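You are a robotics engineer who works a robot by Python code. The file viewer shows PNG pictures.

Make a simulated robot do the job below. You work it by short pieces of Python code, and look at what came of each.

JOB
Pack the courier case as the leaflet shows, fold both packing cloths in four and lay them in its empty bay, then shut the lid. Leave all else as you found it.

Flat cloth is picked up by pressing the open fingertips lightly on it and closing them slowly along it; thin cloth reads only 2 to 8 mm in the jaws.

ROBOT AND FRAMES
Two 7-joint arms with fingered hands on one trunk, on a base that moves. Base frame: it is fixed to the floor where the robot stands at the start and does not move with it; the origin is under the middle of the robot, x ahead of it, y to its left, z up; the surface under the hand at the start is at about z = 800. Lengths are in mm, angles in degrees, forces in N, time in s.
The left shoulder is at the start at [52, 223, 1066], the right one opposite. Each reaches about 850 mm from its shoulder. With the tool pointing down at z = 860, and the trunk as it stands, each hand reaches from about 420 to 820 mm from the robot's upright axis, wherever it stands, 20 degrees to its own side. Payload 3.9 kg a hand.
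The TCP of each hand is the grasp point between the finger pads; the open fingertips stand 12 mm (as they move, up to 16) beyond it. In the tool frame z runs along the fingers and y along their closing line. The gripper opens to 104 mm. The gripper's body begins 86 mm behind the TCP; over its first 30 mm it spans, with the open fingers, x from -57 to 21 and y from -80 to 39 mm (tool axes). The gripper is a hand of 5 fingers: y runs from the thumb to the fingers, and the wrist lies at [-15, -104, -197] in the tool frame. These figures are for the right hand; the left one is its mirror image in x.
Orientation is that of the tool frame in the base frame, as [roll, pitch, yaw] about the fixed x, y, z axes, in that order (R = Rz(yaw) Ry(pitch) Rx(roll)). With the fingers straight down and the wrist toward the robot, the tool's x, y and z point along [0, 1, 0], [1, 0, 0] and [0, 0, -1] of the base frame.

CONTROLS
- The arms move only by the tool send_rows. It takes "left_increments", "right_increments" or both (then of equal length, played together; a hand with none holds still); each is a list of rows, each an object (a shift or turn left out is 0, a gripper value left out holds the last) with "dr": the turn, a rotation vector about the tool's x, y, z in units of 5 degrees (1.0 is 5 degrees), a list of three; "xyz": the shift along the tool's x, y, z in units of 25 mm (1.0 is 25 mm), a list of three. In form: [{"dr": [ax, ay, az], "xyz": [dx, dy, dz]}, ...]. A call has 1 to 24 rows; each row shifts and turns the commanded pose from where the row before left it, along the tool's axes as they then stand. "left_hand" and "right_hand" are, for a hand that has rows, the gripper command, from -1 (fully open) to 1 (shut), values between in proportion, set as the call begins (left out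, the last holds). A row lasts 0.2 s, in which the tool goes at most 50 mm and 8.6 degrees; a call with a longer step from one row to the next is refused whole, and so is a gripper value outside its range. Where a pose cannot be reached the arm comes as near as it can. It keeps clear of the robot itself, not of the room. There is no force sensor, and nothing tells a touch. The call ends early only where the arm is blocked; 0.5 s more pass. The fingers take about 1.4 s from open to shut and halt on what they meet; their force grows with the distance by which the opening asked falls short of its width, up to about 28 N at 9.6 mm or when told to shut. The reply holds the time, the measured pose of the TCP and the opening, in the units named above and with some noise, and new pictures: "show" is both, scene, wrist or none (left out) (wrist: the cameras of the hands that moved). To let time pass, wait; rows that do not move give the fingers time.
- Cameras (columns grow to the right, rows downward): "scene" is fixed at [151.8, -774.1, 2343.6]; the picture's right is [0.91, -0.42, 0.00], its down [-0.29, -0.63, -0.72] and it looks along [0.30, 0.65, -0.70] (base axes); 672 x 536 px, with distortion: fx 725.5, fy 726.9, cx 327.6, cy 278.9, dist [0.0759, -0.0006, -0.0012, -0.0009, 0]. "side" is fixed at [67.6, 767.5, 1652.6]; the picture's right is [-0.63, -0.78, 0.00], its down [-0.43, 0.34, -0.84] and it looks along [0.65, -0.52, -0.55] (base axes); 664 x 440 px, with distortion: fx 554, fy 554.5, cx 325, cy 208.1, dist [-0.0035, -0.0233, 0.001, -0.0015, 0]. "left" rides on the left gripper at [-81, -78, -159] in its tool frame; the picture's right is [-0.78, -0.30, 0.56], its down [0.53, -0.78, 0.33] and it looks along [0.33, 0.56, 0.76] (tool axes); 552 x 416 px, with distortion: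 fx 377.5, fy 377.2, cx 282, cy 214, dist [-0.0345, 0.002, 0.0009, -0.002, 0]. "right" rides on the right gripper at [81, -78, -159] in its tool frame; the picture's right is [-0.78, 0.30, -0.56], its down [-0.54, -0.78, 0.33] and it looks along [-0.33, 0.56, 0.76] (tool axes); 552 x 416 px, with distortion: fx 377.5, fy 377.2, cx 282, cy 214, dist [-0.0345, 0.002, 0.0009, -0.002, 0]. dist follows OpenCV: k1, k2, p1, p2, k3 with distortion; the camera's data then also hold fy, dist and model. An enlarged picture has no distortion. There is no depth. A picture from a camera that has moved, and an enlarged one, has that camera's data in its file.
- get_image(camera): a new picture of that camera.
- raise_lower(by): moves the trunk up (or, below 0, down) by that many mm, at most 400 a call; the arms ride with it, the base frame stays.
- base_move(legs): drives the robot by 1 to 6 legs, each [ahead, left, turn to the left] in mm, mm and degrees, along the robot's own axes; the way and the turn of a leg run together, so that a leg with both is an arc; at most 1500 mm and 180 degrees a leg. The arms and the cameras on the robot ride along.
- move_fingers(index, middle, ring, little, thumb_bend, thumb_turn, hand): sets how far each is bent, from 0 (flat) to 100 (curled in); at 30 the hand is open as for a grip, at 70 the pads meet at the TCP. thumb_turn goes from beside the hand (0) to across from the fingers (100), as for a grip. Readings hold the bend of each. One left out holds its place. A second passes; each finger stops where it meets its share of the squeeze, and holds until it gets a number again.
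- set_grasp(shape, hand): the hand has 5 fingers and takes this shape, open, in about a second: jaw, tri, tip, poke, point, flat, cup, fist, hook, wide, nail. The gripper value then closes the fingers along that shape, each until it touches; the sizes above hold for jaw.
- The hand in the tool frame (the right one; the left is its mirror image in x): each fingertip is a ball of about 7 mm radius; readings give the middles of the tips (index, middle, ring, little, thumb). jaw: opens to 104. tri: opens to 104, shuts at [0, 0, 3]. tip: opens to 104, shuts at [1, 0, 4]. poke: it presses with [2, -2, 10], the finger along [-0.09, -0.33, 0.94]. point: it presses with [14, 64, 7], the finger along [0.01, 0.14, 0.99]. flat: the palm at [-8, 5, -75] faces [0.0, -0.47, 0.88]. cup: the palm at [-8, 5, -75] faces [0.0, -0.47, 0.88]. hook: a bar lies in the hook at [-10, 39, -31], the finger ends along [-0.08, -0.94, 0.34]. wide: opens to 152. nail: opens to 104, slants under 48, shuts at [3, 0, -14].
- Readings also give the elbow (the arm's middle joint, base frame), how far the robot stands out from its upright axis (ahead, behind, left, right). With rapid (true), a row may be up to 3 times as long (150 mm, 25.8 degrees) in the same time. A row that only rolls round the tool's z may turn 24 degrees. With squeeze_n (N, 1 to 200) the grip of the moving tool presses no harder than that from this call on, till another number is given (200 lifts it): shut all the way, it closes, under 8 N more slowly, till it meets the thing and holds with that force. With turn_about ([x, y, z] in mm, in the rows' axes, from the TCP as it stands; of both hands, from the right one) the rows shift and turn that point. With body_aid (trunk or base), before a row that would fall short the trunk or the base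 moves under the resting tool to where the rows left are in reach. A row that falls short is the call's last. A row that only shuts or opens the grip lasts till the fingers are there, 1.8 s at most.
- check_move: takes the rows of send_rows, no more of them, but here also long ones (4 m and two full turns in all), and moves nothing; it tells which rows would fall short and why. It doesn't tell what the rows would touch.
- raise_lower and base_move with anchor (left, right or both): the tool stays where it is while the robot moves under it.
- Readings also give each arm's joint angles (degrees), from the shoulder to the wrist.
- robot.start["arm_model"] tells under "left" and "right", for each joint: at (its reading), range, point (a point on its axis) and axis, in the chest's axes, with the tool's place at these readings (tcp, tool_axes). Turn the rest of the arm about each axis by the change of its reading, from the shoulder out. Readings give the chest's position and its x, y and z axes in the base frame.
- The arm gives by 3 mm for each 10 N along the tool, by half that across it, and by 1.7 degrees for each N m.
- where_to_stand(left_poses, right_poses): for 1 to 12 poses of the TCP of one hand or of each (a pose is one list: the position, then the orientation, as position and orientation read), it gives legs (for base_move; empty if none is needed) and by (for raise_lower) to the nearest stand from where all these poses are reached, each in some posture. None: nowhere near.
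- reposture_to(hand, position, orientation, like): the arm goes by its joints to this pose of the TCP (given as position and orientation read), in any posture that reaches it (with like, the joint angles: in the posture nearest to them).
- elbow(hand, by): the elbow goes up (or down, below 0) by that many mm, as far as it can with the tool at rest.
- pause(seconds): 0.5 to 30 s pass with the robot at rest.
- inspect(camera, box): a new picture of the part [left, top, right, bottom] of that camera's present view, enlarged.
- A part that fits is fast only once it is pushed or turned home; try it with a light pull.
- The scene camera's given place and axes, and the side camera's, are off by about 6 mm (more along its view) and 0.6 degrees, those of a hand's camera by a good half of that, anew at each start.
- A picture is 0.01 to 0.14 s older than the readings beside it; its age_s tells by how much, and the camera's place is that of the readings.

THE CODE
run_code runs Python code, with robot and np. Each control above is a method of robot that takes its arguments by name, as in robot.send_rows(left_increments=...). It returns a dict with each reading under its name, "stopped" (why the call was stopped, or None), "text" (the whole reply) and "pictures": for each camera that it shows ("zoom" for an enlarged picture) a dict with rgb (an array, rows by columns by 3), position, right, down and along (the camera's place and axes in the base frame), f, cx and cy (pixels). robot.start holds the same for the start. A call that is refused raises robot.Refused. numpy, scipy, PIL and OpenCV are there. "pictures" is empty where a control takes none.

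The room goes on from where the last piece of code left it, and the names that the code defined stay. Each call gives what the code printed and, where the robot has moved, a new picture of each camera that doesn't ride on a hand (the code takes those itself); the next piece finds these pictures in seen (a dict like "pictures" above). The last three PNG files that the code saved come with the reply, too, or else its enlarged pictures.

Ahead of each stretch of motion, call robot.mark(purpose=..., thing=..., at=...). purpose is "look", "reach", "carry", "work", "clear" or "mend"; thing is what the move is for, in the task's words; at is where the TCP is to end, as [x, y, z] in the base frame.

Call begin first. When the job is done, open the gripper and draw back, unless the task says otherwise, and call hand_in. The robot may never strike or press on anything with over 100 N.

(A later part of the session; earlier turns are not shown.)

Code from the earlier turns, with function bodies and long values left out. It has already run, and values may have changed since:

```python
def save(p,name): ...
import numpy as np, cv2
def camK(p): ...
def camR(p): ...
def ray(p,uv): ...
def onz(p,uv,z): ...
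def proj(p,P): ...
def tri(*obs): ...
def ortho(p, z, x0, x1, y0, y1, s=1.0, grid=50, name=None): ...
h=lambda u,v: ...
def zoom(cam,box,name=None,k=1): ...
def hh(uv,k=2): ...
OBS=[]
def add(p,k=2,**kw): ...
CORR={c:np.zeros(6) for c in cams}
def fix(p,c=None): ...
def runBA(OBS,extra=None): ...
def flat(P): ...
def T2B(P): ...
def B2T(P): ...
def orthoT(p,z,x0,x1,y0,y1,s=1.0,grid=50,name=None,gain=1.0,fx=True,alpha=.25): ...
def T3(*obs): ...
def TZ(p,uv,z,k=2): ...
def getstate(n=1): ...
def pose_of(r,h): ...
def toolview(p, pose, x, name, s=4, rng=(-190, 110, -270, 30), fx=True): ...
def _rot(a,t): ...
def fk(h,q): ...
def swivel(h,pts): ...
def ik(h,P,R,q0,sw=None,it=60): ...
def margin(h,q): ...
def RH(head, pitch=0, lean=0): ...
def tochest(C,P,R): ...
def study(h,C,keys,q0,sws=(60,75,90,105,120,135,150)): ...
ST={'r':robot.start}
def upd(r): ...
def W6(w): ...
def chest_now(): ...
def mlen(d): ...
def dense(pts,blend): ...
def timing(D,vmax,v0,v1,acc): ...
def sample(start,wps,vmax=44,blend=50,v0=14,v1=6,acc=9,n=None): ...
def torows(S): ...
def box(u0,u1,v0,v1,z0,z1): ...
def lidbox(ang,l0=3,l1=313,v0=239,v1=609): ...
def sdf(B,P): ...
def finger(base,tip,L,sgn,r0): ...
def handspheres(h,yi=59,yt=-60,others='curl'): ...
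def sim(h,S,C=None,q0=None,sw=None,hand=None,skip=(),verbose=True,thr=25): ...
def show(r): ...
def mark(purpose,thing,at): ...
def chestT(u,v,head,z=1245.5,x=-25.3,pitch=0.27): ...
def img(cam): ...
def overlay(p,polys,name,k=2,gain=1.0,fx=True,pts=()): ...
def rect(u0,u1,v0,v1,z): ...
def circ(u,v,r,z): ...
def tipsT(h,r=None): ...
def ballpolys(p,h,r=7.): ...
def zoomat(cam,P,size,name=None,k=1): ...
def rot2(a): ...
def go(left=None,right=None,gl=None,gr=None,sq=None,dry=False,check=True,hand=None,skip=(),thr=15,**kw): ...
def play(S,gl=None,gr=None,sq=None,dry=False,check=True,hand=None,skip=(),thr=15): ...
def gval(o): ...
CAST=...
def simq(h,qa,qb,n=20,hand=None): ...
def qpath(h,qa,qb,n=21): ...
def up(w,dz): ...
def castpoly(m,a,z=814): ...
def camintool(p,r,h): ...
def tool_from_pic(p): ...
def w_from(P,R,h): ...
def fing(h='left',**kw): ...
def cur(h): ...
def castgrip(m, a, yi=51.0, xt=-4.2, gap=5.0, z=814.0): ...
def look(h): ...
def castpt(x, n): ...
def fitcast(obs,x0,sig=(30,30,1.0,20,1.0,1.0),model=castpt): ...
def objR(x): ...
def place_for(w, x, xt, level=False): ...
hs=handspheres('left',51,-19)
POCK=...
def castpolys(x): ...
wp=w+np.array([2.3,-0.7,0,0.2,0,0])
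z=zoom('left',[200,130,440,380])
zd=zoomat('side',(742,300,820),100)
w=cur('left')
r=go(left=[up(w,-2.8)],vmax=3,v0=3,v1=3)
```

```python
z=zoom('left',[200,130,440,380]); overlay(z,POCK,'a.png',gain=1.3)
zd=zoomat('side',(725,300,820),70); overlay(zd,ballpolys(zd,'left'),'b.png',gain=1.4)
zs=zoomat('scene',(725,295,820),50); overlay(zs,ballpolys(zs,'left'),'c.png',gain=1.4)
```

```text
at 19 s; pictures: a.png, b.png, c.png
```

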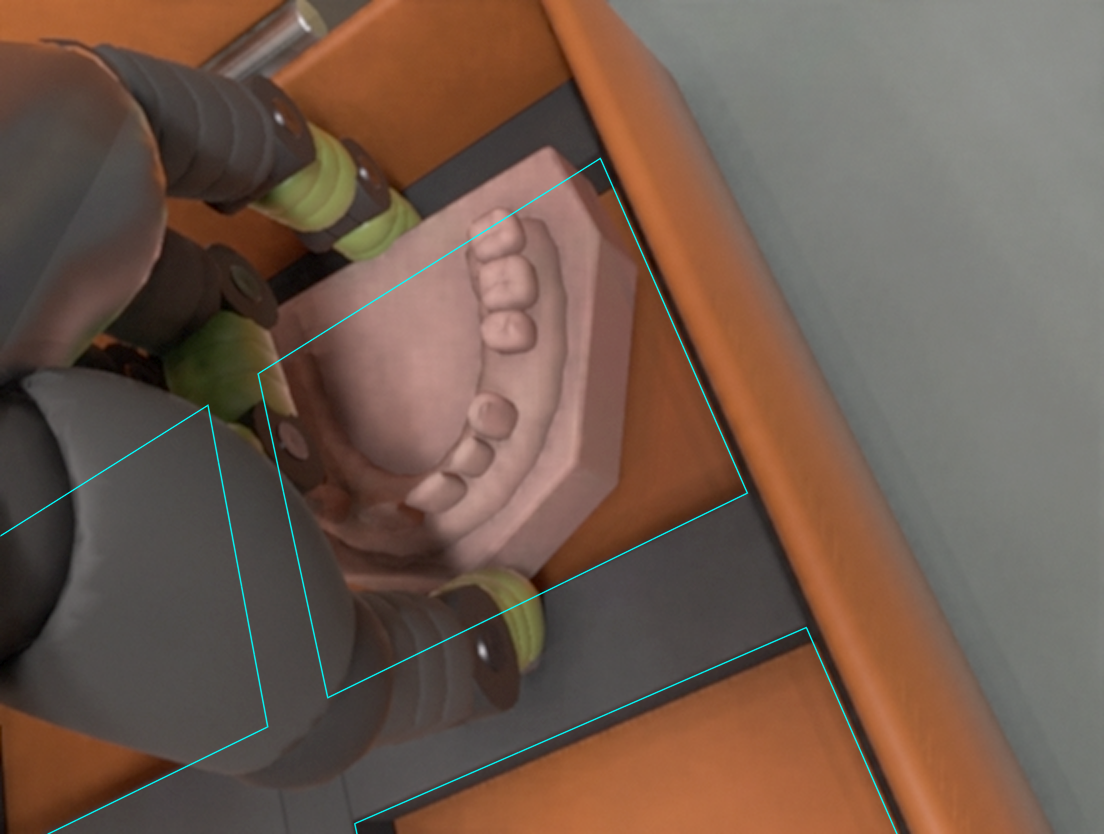

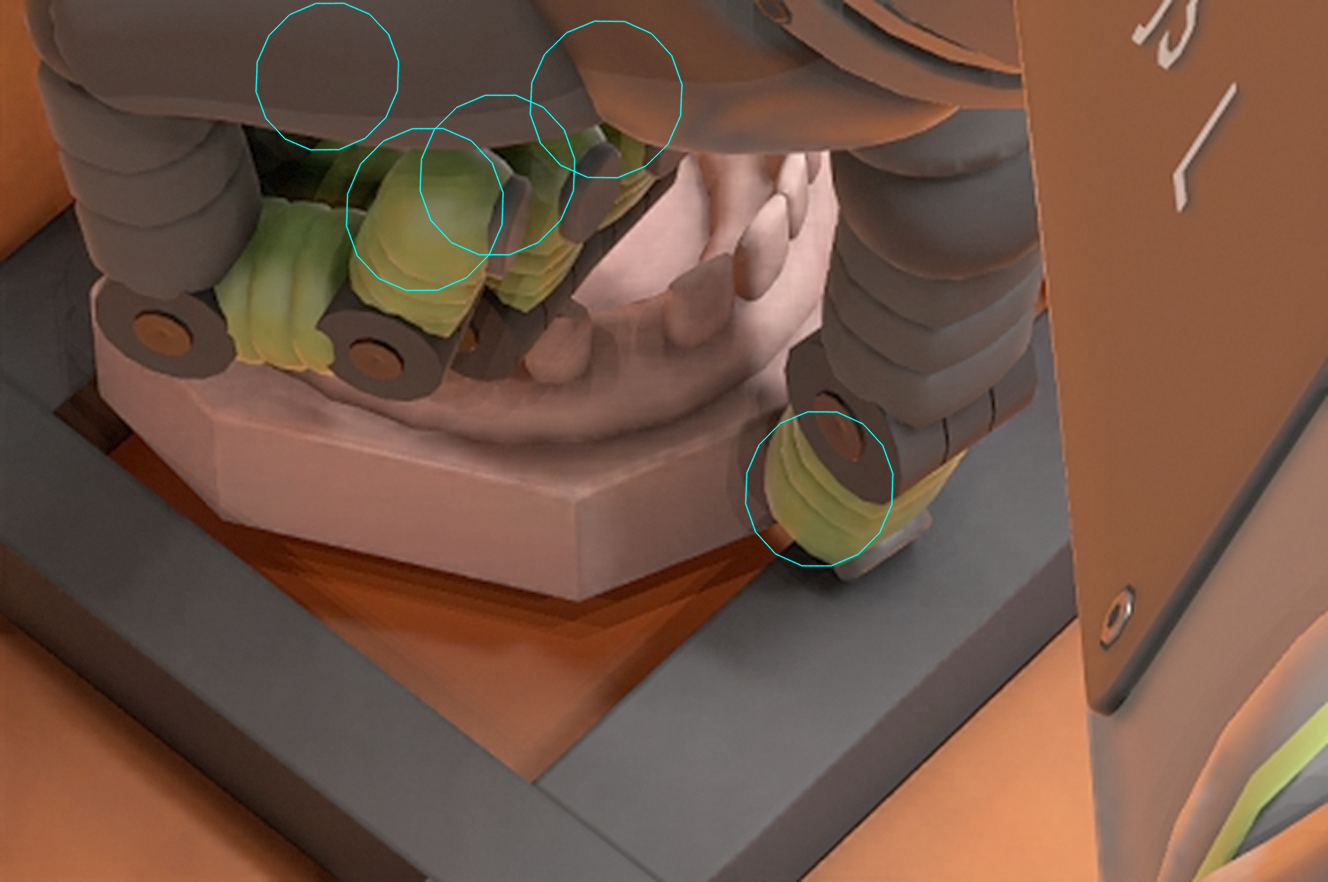

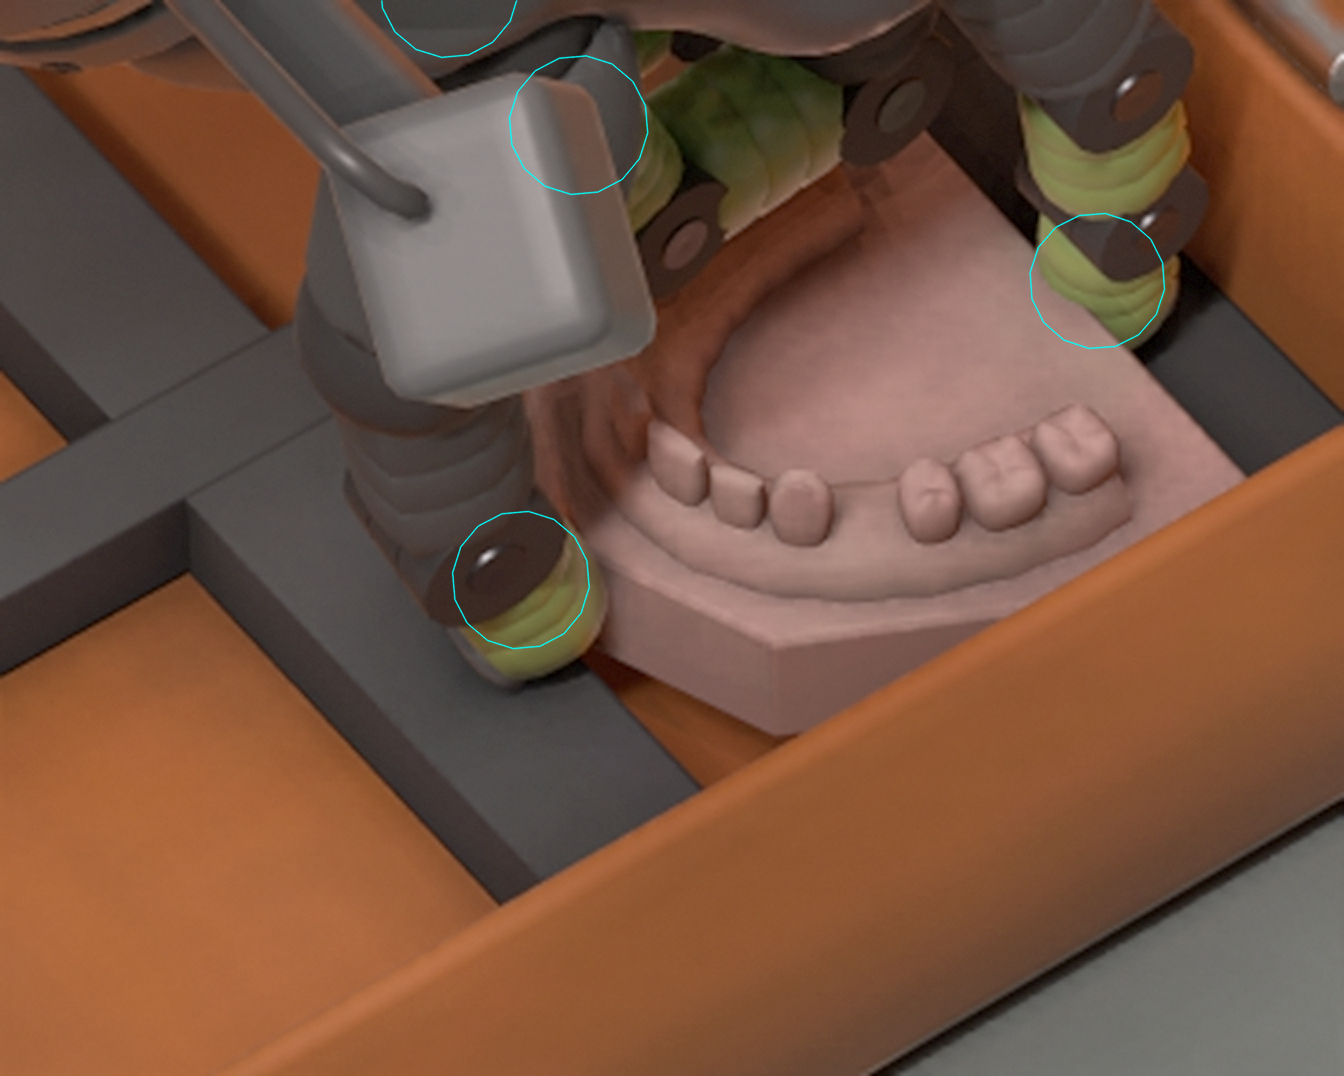

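```python
mark('clear','pink cast',up(cur('left'),70))
r=fing(index=34,thumb_bend=51)
p=look('left'); print(cur('left'))
z=zoom('left',[200,130,440,380]); overlay(z,POCK+castpolys([772.4,293.8,819,0,0,0])[:1],'a.png',gain=1.3)
zd=zoomat('side',(742,300,820),100); overlay(zd,castpolys([772.4,293.8,819,0,0,0])[:1],'b.png',gain=1.4)
```

```text
t 20.7 stopped None index [-7.1 58.1  2.1] middle [  8.7  -3.2 -46.9] thumb [  1.7 -38.5   2.7] bend [33.0, 93.0, 95.0, 96.0, 45.0, 100.0] open 82.4 pose [725.5 296.9 825.3   3.2   0.1   0.1]
[725.5 298.1 826.4   3.3   0.2   0.2]
at 21 s; pictures: scene, side, a.png, b.png
```

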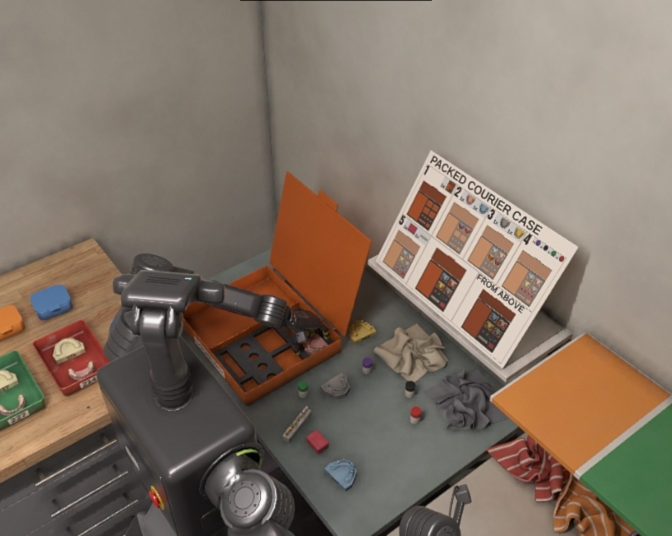

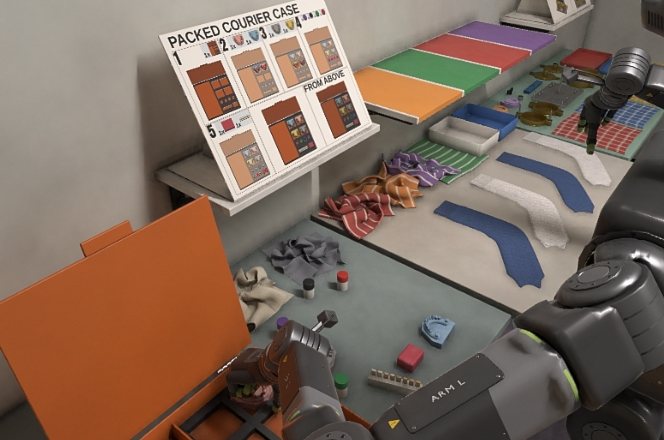

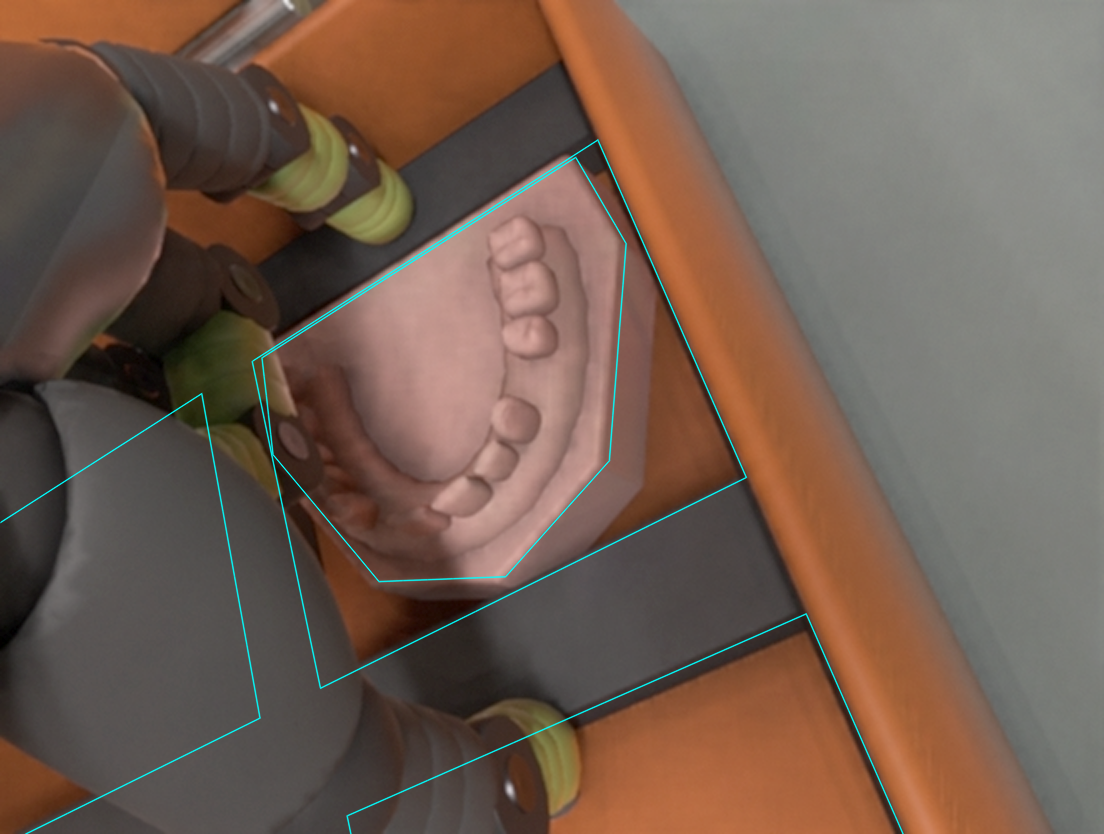

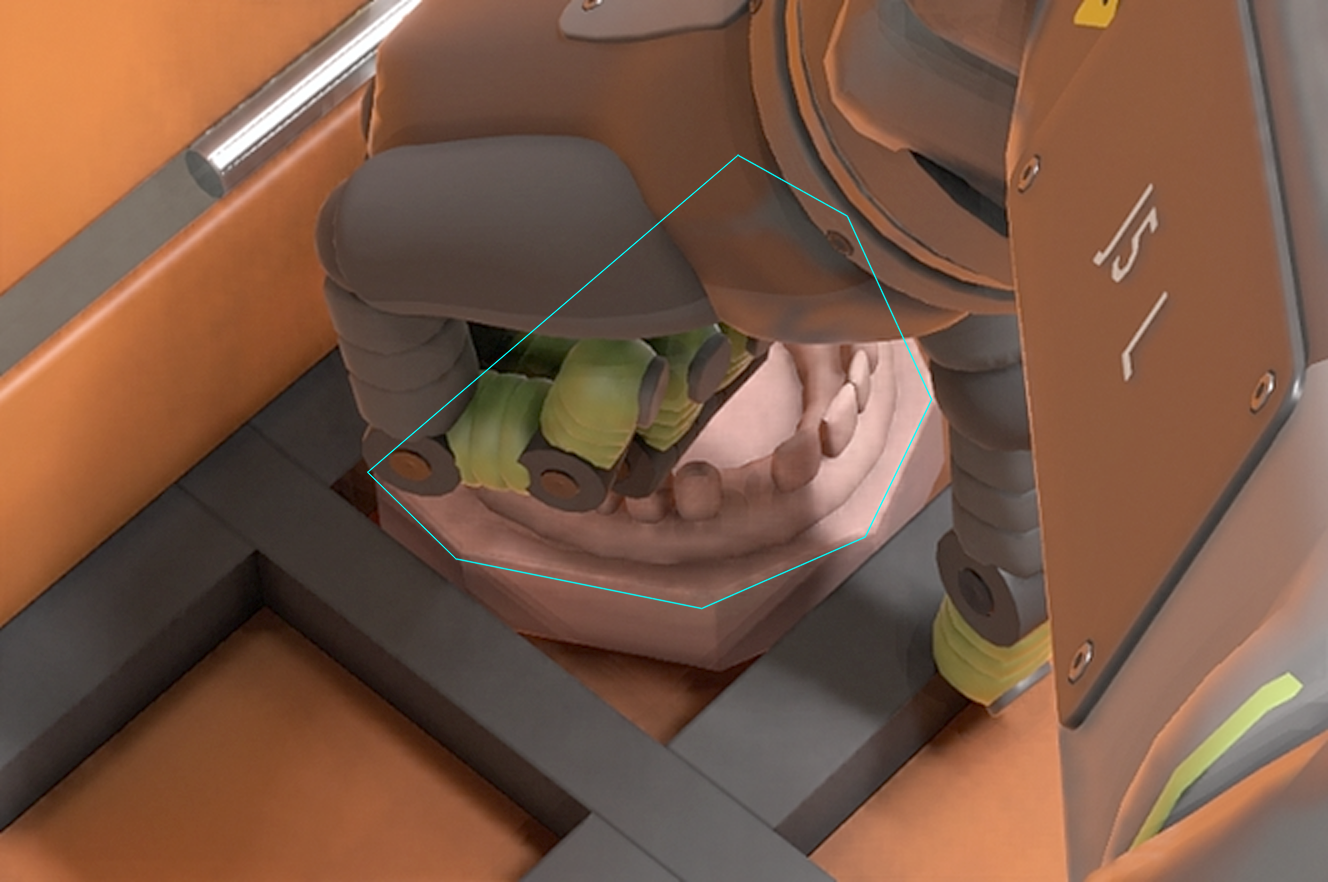

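```python
def castgrip(m,a,yb=46.,xt=-2.0,z=816.):
    d=np.array([np.cos(np.radians(a)),np.sin(np.radians(a))]); e=np.array([-d[1],d[0]])
    c=m-d*yb-e*xt; return np.array([c[0],c[1],z,a,0,0])
CAST['blue']=(np.array([540.2,-65.6]),-174.4)
gb=castgrip(*CAST['blue']); w=cur('left'); print(gb)
wps=[up(w,75)+[-8,0,0,0,0,0],up(gb,95)+[30,60,0,25,0,0],up(gb,40)]
go(left=wps,dry=True,hand={'left':handspheres('left',58,-38)},blend=50,skip=('table','foam'))
```

```text
[ 586.2  -63.1  816.  -174.4    0.     0. ]
left n=26 margin(22, 'j2', 26) fails[] q_end [  73   -1 -102   64  115  -86 -114] {'cback/index': (2.1, 0)}
every row is in reach
left fingertips at the last pose, as now bent (base frame): [[530.0, 49.0, 854.0], [593.0, 52.0, 902.0], [602.0, 38.0, 910.0], [606.0, 27.0, 917.0], [625.0, 69.0, 852.0]]
at 21 s; pictures: scene, side
```

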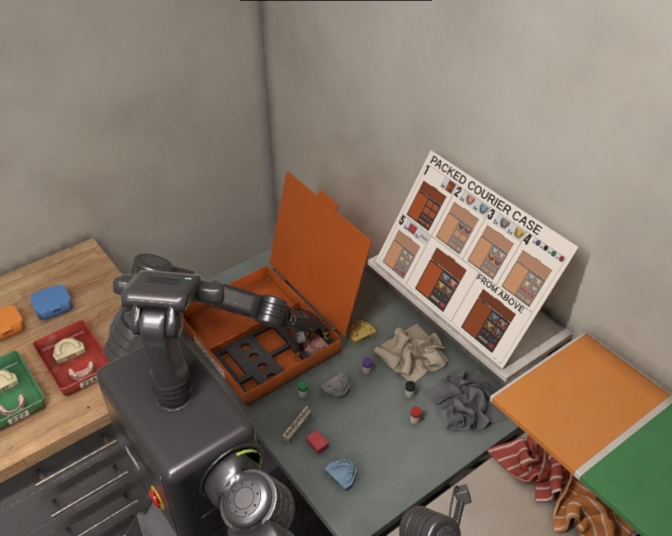

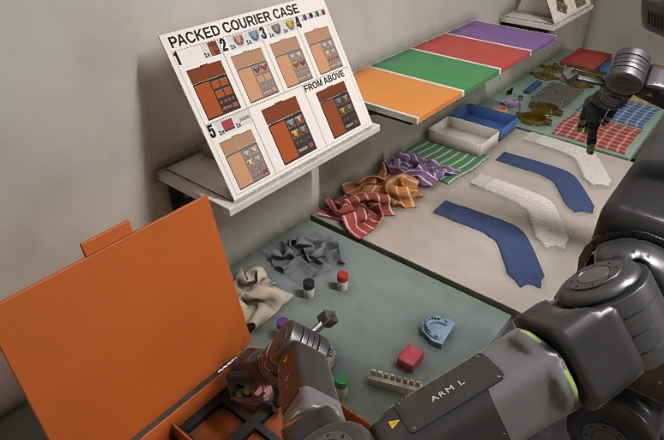

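```python
mark('reach','blue cast',gb)
print(len(sample(w,wps,vmax=46,v0=20,v1=12,acc=14,blend=60))-1)
r=go(left=wps,vmax=46,v0=20,v1=12,acc=14,blend=60)
p=look('left'); print(cur('left'))
z=zoom('left',[220,140,440,360]); overlay(z,[castpoly(*CAST['blue'],815.2)],'a.png',gain=1.3)
zd=zoomat('side',(742,300,820),120); overlay(zd,castpolys([772.4,293.8,819,0,0,0])[:1],'b.png',gain=1.4)
overlay(p,[],'c.png',k=1,gain=1.5)
```

```text
24
t=26.0 rows=24 stopped=None
 left: [ 586.7  -64.5  855.8 -174.5    0.7    0. ] err [ 0.5 -1.4 -0.2 -0.1  0.7  0. ] open 70.9 q [  68    0  -92   64  106  -92 -112] sw 80 elbow [ 553.2  196.4 1118.4]
[ 588.   -63.4  856.1 -174.3    0.6   -0.1]
at 26 s; pictures: scene, side, a.png, b.png, c.png
```

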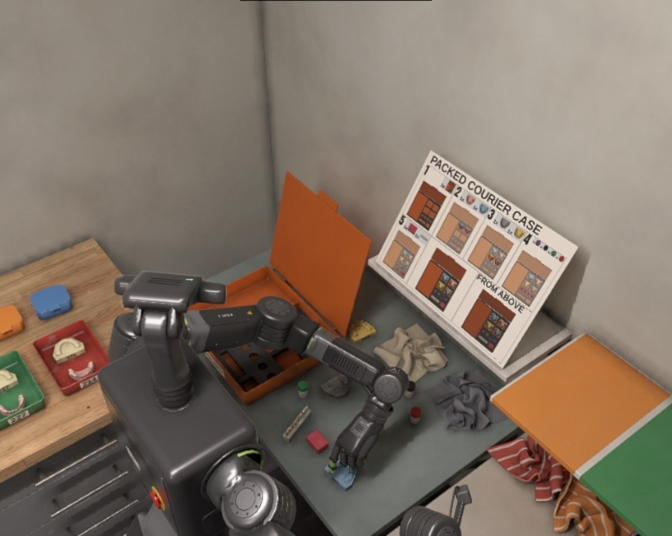

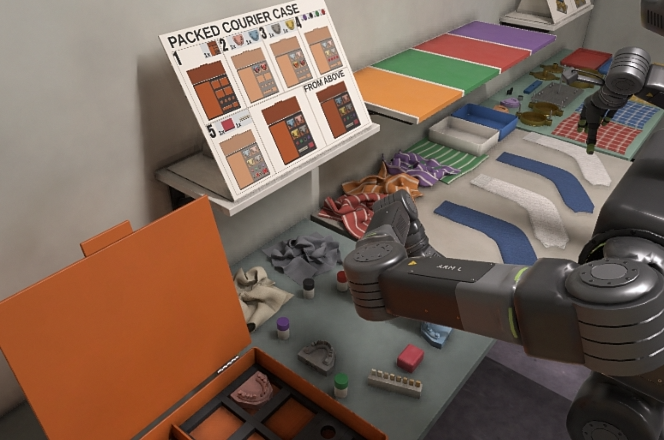

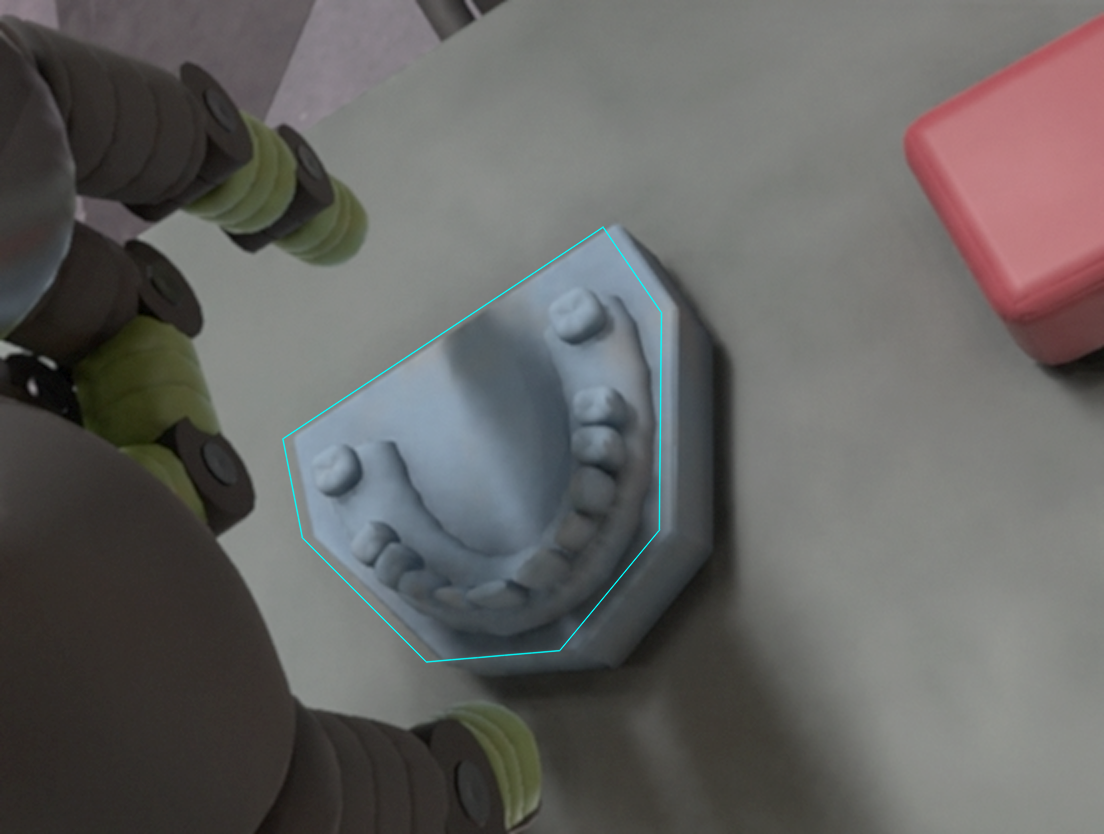

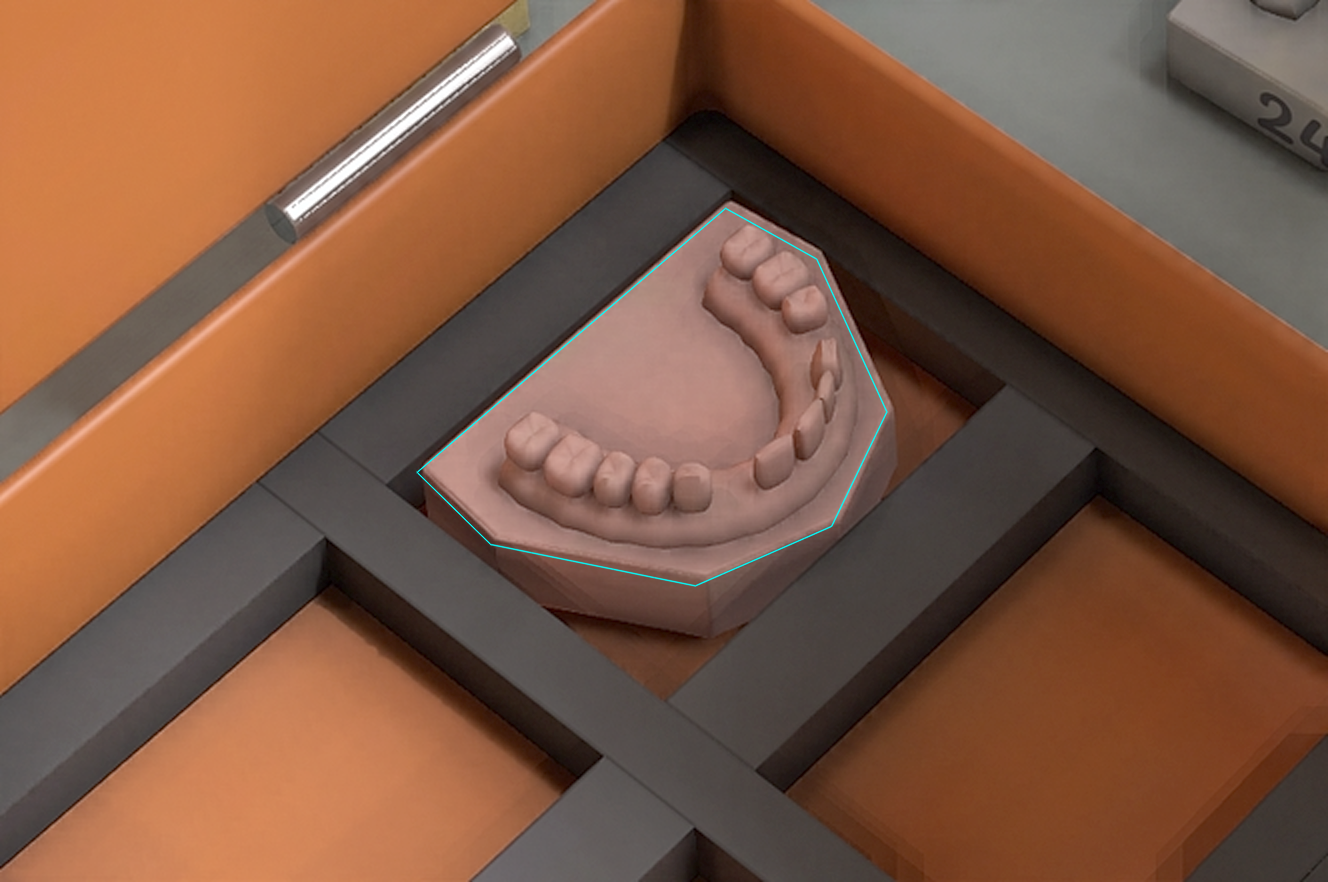

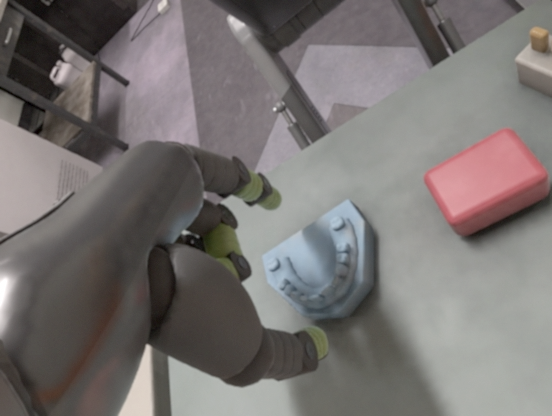

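```python
print(r['left_fingertips'][0],r['left_fingertips'][4])
x=fitcast([(z,dict(BR=(620,225),BL=(294,440),SR=(676,310),FR=(671,529),FRb=(712,545),SRb=(713,338),Tb=(617,665)))],[540,-65,815.2,-174.4,0,0],sig=(30,30,2,20,.5,.5))
gb=castgrip(x[:2],x[3],yb=45.5,xt=-2.5,z=x[2]+0.8); print(gb)
```

```text
[-6.4, 52.0, 4.7] [-0.3, -33.2, 4.6]
fit [ 541.3  -63.1  815.1 -174.3   -0.4   -0.3] rms px 0.91
[ 586.8  -61.1  815.9 -174.3    0.     0. ]
at 26 s; pictures: none, as the robot has not moved
```

```python
add(z,bL=(620,225),bR=(294,440))
add(z,bL=(620,225),bR=(294,440))
PT=runBA(OBS,flat)
np.set_printoptions(precision=2); print(CORR); np.set_printoptions(precision=1)
for n in ('pL','pR','vr','vk','vp','vg','yN','yF','gF','gN','bL','bR','PFR','PNL','YNL','hp','sNL','sNR','sFL','sFR'): print(n,B2T(PT[n]))
x=fitcast([(z,dict(BR=(620,225),BL=(294,440),SR=(676,310),FR=(671,529),FRb=(712,545),SRb=(713,338),Tb=(617,665)))],[540,-65,815.2,-174.4,0,0],sig=(30,30,2,20,.5,.5))
overlay(z,castpolys(x)[:1]+ballpolys(z,'left',6.5),'a.png',gain=1.3)
```

```text
res gc right [-3.1 -2. ]
res vp left [-2.4  0.5]
res PFR left [-1.8 -1. ]
res BFR left [-1.1 -1.3]
res YFL left [-1.5 -2.4]
res vg left [-1.9 -2. ]
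res gN left [ 1.9 -0.5]
res yN left [-3.6 -0.1]
{'scene': array([-0.76, -2.03,  3.17, -0.25,  0.3 , -0.11]), 'side': array([ 1.01,  0.29, -1.61, -0.34, -0.18,  0.31]), 'left': array([ 0.54,  1.36, -0.26, -0.25,  0.09, -0.15]), 'right': array([ 1.01, -2.9 ,  1.99, -0.27,  0.12,  0.32])}
pL [714.9  16.  815.6]
pR [754.6 -43.5 815.9]
vr [806.9 -48.9 842.3]
vk [849.9  20.7 842.5]
vp [809.4 148.  842.7]
vg [627.5 187.3 842.2]
yN [842.9 241.6 815.3]
yF [913.2 234.9 816. ]
gF [744.9 175.8 815.2]
gN [673.7 173.5 815.4]
bL [537.2 -28.5 815.4]
bR [544.4 -99.9 815.6]
PFR [774.8 255.  817.3]
PNL [710.5 334.3 817.6]
YNL [625.8 426.7 817.5]
hp [587.7 275.  817.4]
sNL [507.9 105.1 820.6]
sNR [514.3  86.9 820.3]
sFL [599.3 139.5 822.6]
sFR [606.6 121.4 822.1]
fit [ 540.4  -64.4  815.3 -174.4   -0.4   -0.2] rms px 0.91
at 26 s; pictures: a.png
```

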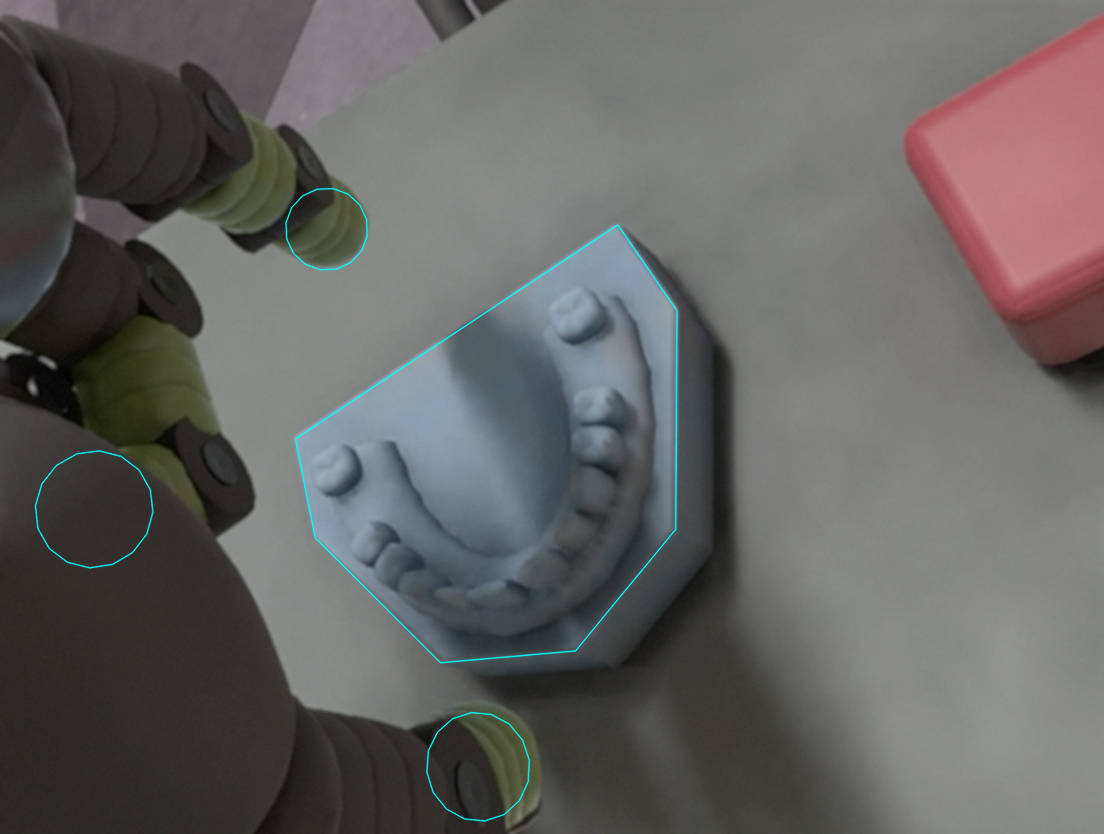

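```python
PK={'pink':(742.6,294.7),'blue':(742.5,387.8),'grey':(657.9,294.7),'yellow':(657.9,387.6)}
FZ=817.4
POCK=[rect(a-32.2,a+32.2,b-39.7,b+39.7,FZ) for a,b in PK.values()]+[rect(516.8,540.3,324.8,427.5,FZ),rect(508.8,547.8,255,309.3,FZ)]+[circ(587.7,v,13,FZ) for v in (275.1,319.3,363.6,407.8)]
gb=castgrip(x[:2],x[3],yb=42.8,xt=-2.3,z=816.5); print(gb)
r=go(left=[up(gb,20),gb],vmax=16,v0=10,v1=5)
r=fing(index=46,thumb_bend=62)
p=look('left'); print(cur('left'))
z=zoom('left',[200,150,420,380],'a.png',2)
```

```text
[ 583.2  -62.5  816.5 -174.4    0.     0. ]
t=27.1 rows=4 stopped=None
 left: [ 582.9  -62.4  816.1 -174.3   -0.3   -0.1] err [-0.3  0.  -0.4  0.1 -0.3 -0.1] open 70.9 q [  65   -1  -95   60  104  -88 -114] sw 81 elbow [ 549.5  190.4 1102.3]
t 28.3 stopped None index [-7.1 52.7  4.2] middle [  8.7  -3.2 -46.9] thumb [  3.2 -19.3   3. ] bend [36.0, 93.0, 95.0, 96.0, 62.0, 100.0] open 56.8 pose [ 582.9  -62.3  815.7 -174.3   -0.3    0. ]
[ 582.2  -61.7  815.5 -174.3   -0.2   -0.1]
at 28 s; pictures: scene, side, a.png
```

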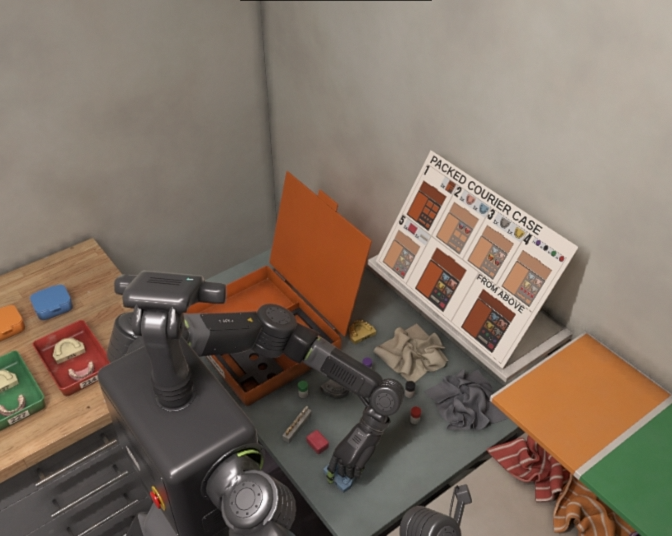

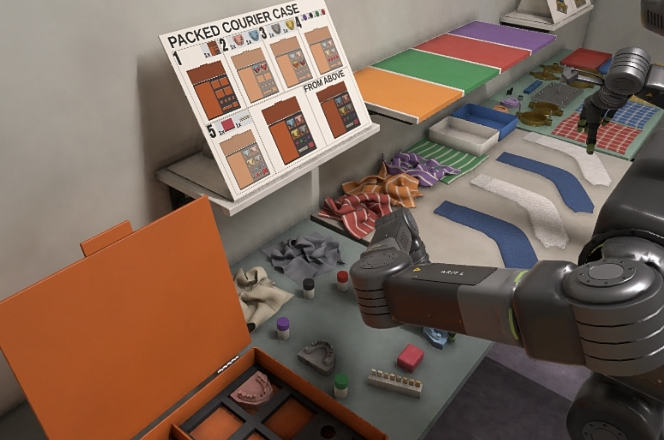

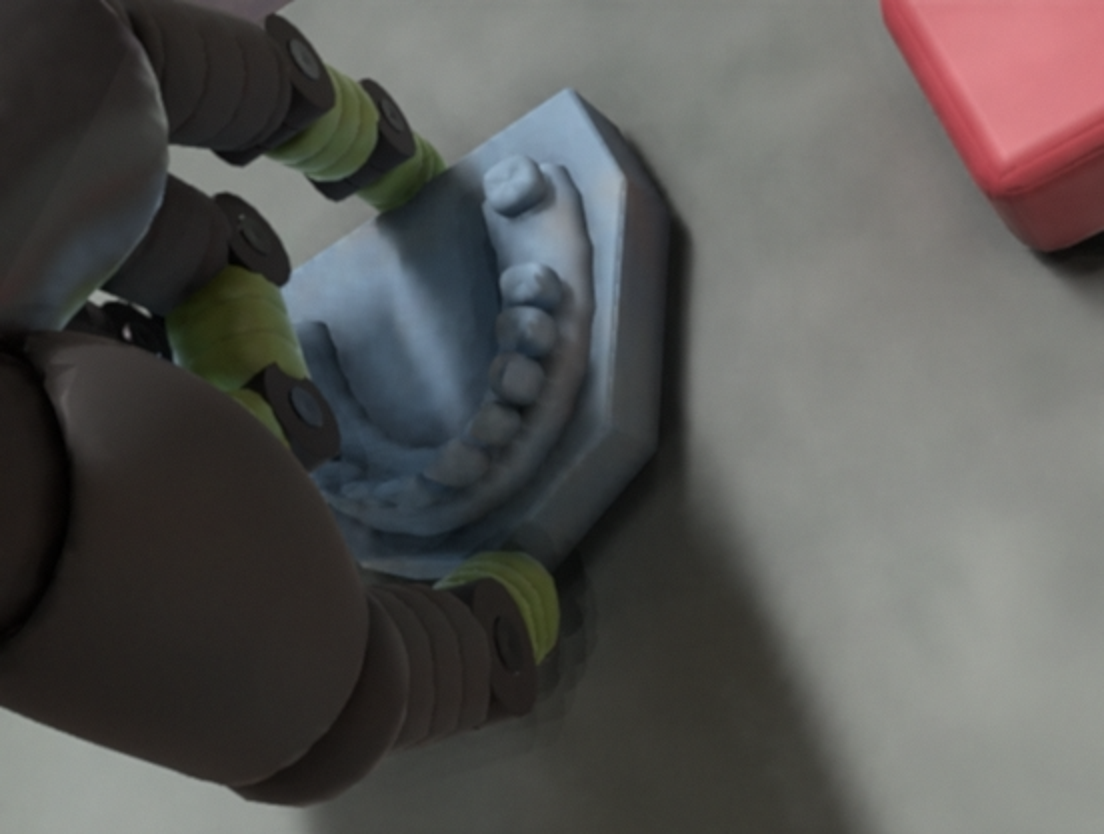

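```python
x=fitcast([(z,dict(BR=(570,88),SR=(623,180),FR=(609,427),FRb=(655,446),SRb=(669,210)))],[538,-65,815.3,-176,0,0],sig=(30,30,.7,20,.7,.7))
print('back edge dir',np.degrees(np.arctan2(*(TZ(z,(290,270),815.3)-TZ(z,(570,88),815.3))[1::-1]))-90)
w=cur('left'); tgt=np.array([PK['blue'][0]+30,PK['blue'][1],815.3,0,0,0]); wp=place_for(w,x,tgt); wp[4:]=0; print(wp)
wps=[up(w,70)+[10,15,0,8,0,0],up(wp,92)+[-25,-50,0,-14,0,0],up(wp,62)+[-3,0,0,0,0,0],up(wp,26)+[-1,0,0,0,0,0]]
kw=dict(vmax=44,v0=10,v1=8,acc=12,blend=50)
go(left=wps,dry=True,hand={'left':hs},skip=('table','foam'),**kw)
```

```text
fit [ 534.3  -63.4  815.6 -176.8    0.4   -0.7] rms px 0.95
back edge dir -177.3724367137183
[724.6 388.7 815.2   2.6   0.    0. ]
left n=25 margin(22, 'j2', 0) fails[] q_end [ 26  62 -42  94  44 -47  35] {'cback/index': (8.7, 25)}
every row is in reach
left fingertips at the last pose, as now bent (base frame): [[680.0, 536.0, 836.0], [623.0, 538.0, 887.0], [615.0, 552.0, 895.0], [611.0, 563.0, 902.0], [609.0, 528.0, 837.0]]
at 28 s; pictures: scene, side
```

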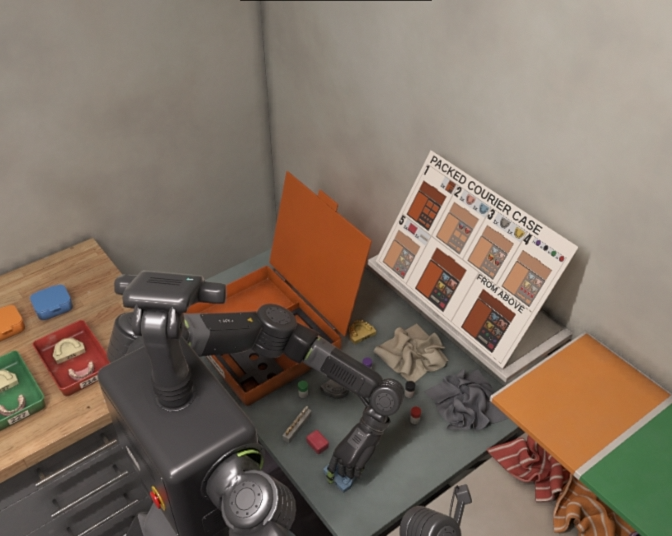

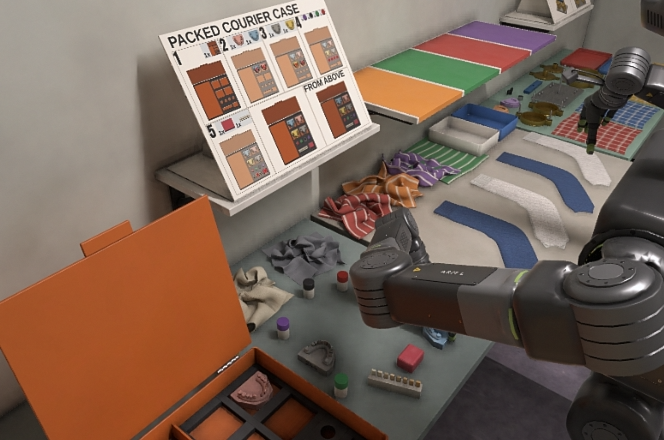

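```python
mark('carry','blue cast',up(wp,14))
kw=dict(vmax=45.8,v0=11,v1=9,acc=13,blend=50); print(len(sample(w,wps,**kw))-1)
r=go(left=wps,**kw)
p=look('left'); print(cur('left'),r['left_fingertips'][0],r['left_fingertips'][4])
z=zoom('left',[200,130,440,380]); overlay(z,POCK,'a.png',gain=1.3)
zs=zoomat('scene',(742,388,830),80,'b.png',2)
```

```text
24
t=34.3 rows=24 stopped=None
 left: [724.2 387.4 840.    2.3   0.4  -0.3] err [ 0.5 -1.3 -1.2 -0.3  0.4 -0.3] open 56.9 q [ 54  68 -82  94  43 -37  51] sw 99 elbow [ 366.2  514.1 1164.5]
[724.1 388.1 839.5   2.4   0.4  -0.2] [-7.1, 52.7, 4.2] [3.2, -19.3, 3.0]
at 34 s; pictures: scene, side, a.png, b.png
```

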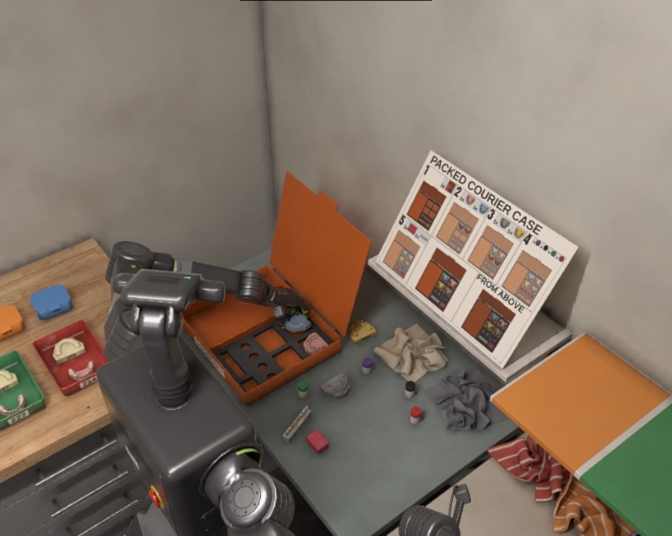

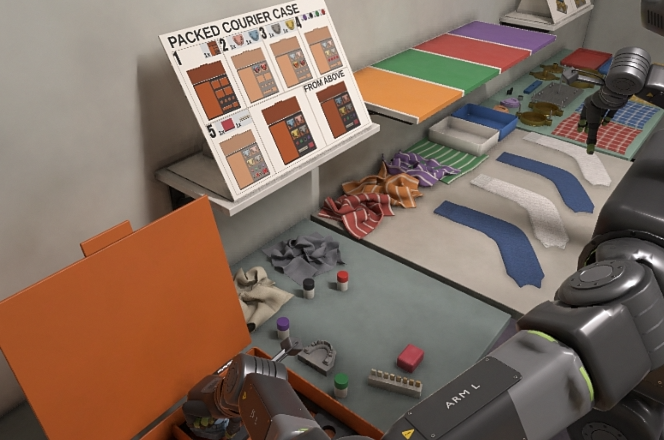

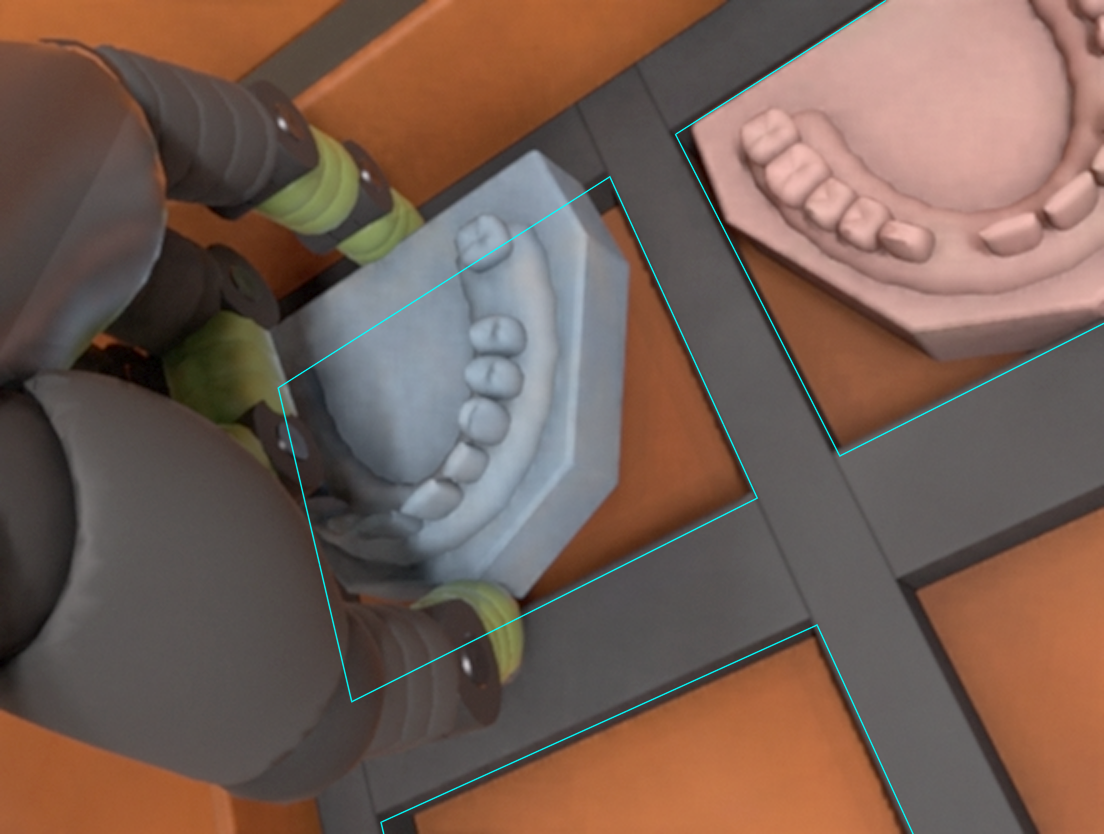

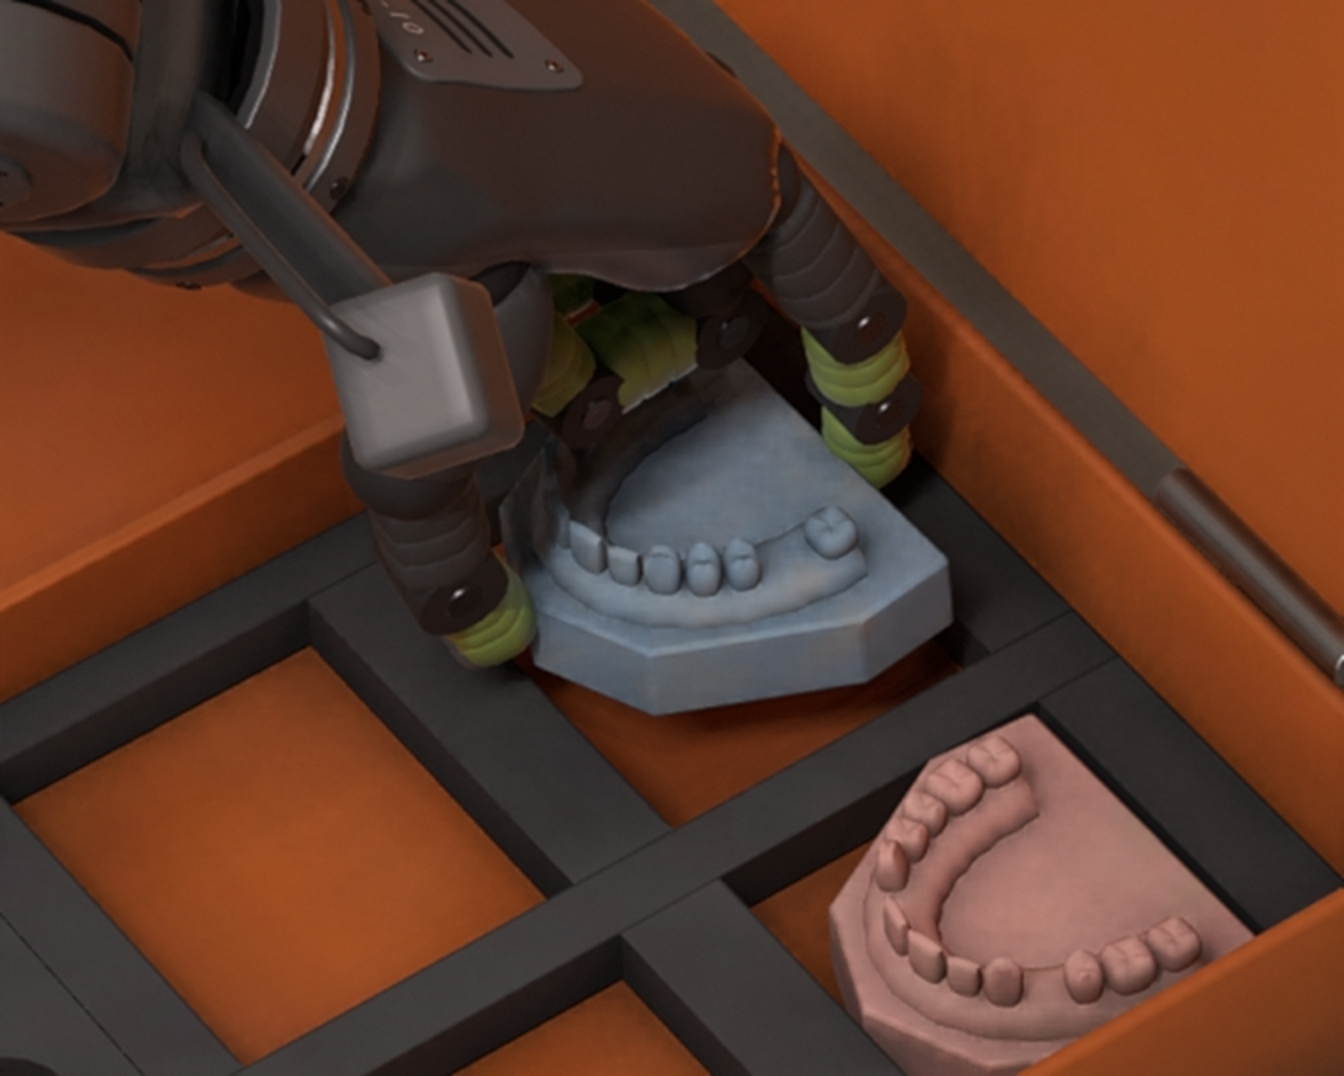

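```python
x=fitcast([(z,dict(BR=(534,150),SR=(586,233),FR=(571,464),FRb=(615,485),SRb=(627,265),Tb=(522,597))),(zs,dict(BR=(947,560),BRb=(953,620),SR=(862,622),SRb=(867,681),FR=(654,655),FRb=(657,715),Tb=(535,666)))],[772,388,839,0,0,0],sig=(30,30,3,20,5,5))
print([TZ(z,q,FZ) for q in ((609,176),(754,492),(815,623),(838,451),(675,133))])
print([TZ(zs,q,FZ) for q in ((310,598),(667,829),(571,885),(719,877),(1036,703))])
overlay(z,castpolys(x),'a.png',gain=1.2)
```

```text
fit [770.6 387.9 838.8   0.3   0.3  -2.5] rms px 1.0
[array([774.8, 348.1, 817.4]), array([711.3, 348.1, 817.4]), array([690.4, 348. , 817.4]), array([711.1, 334.3, 817.4]), array([775. , 334.3, 817.4])]
[array([691.5, 427.7, 817.4]), array([710. , 348.8, 817.4]), array([690.4, 348.3, 817.4]), array([710.9, 335. , 817.4]), array([775.4, 334.5, 817.4])]
at 34 s; pictures: a.png
```

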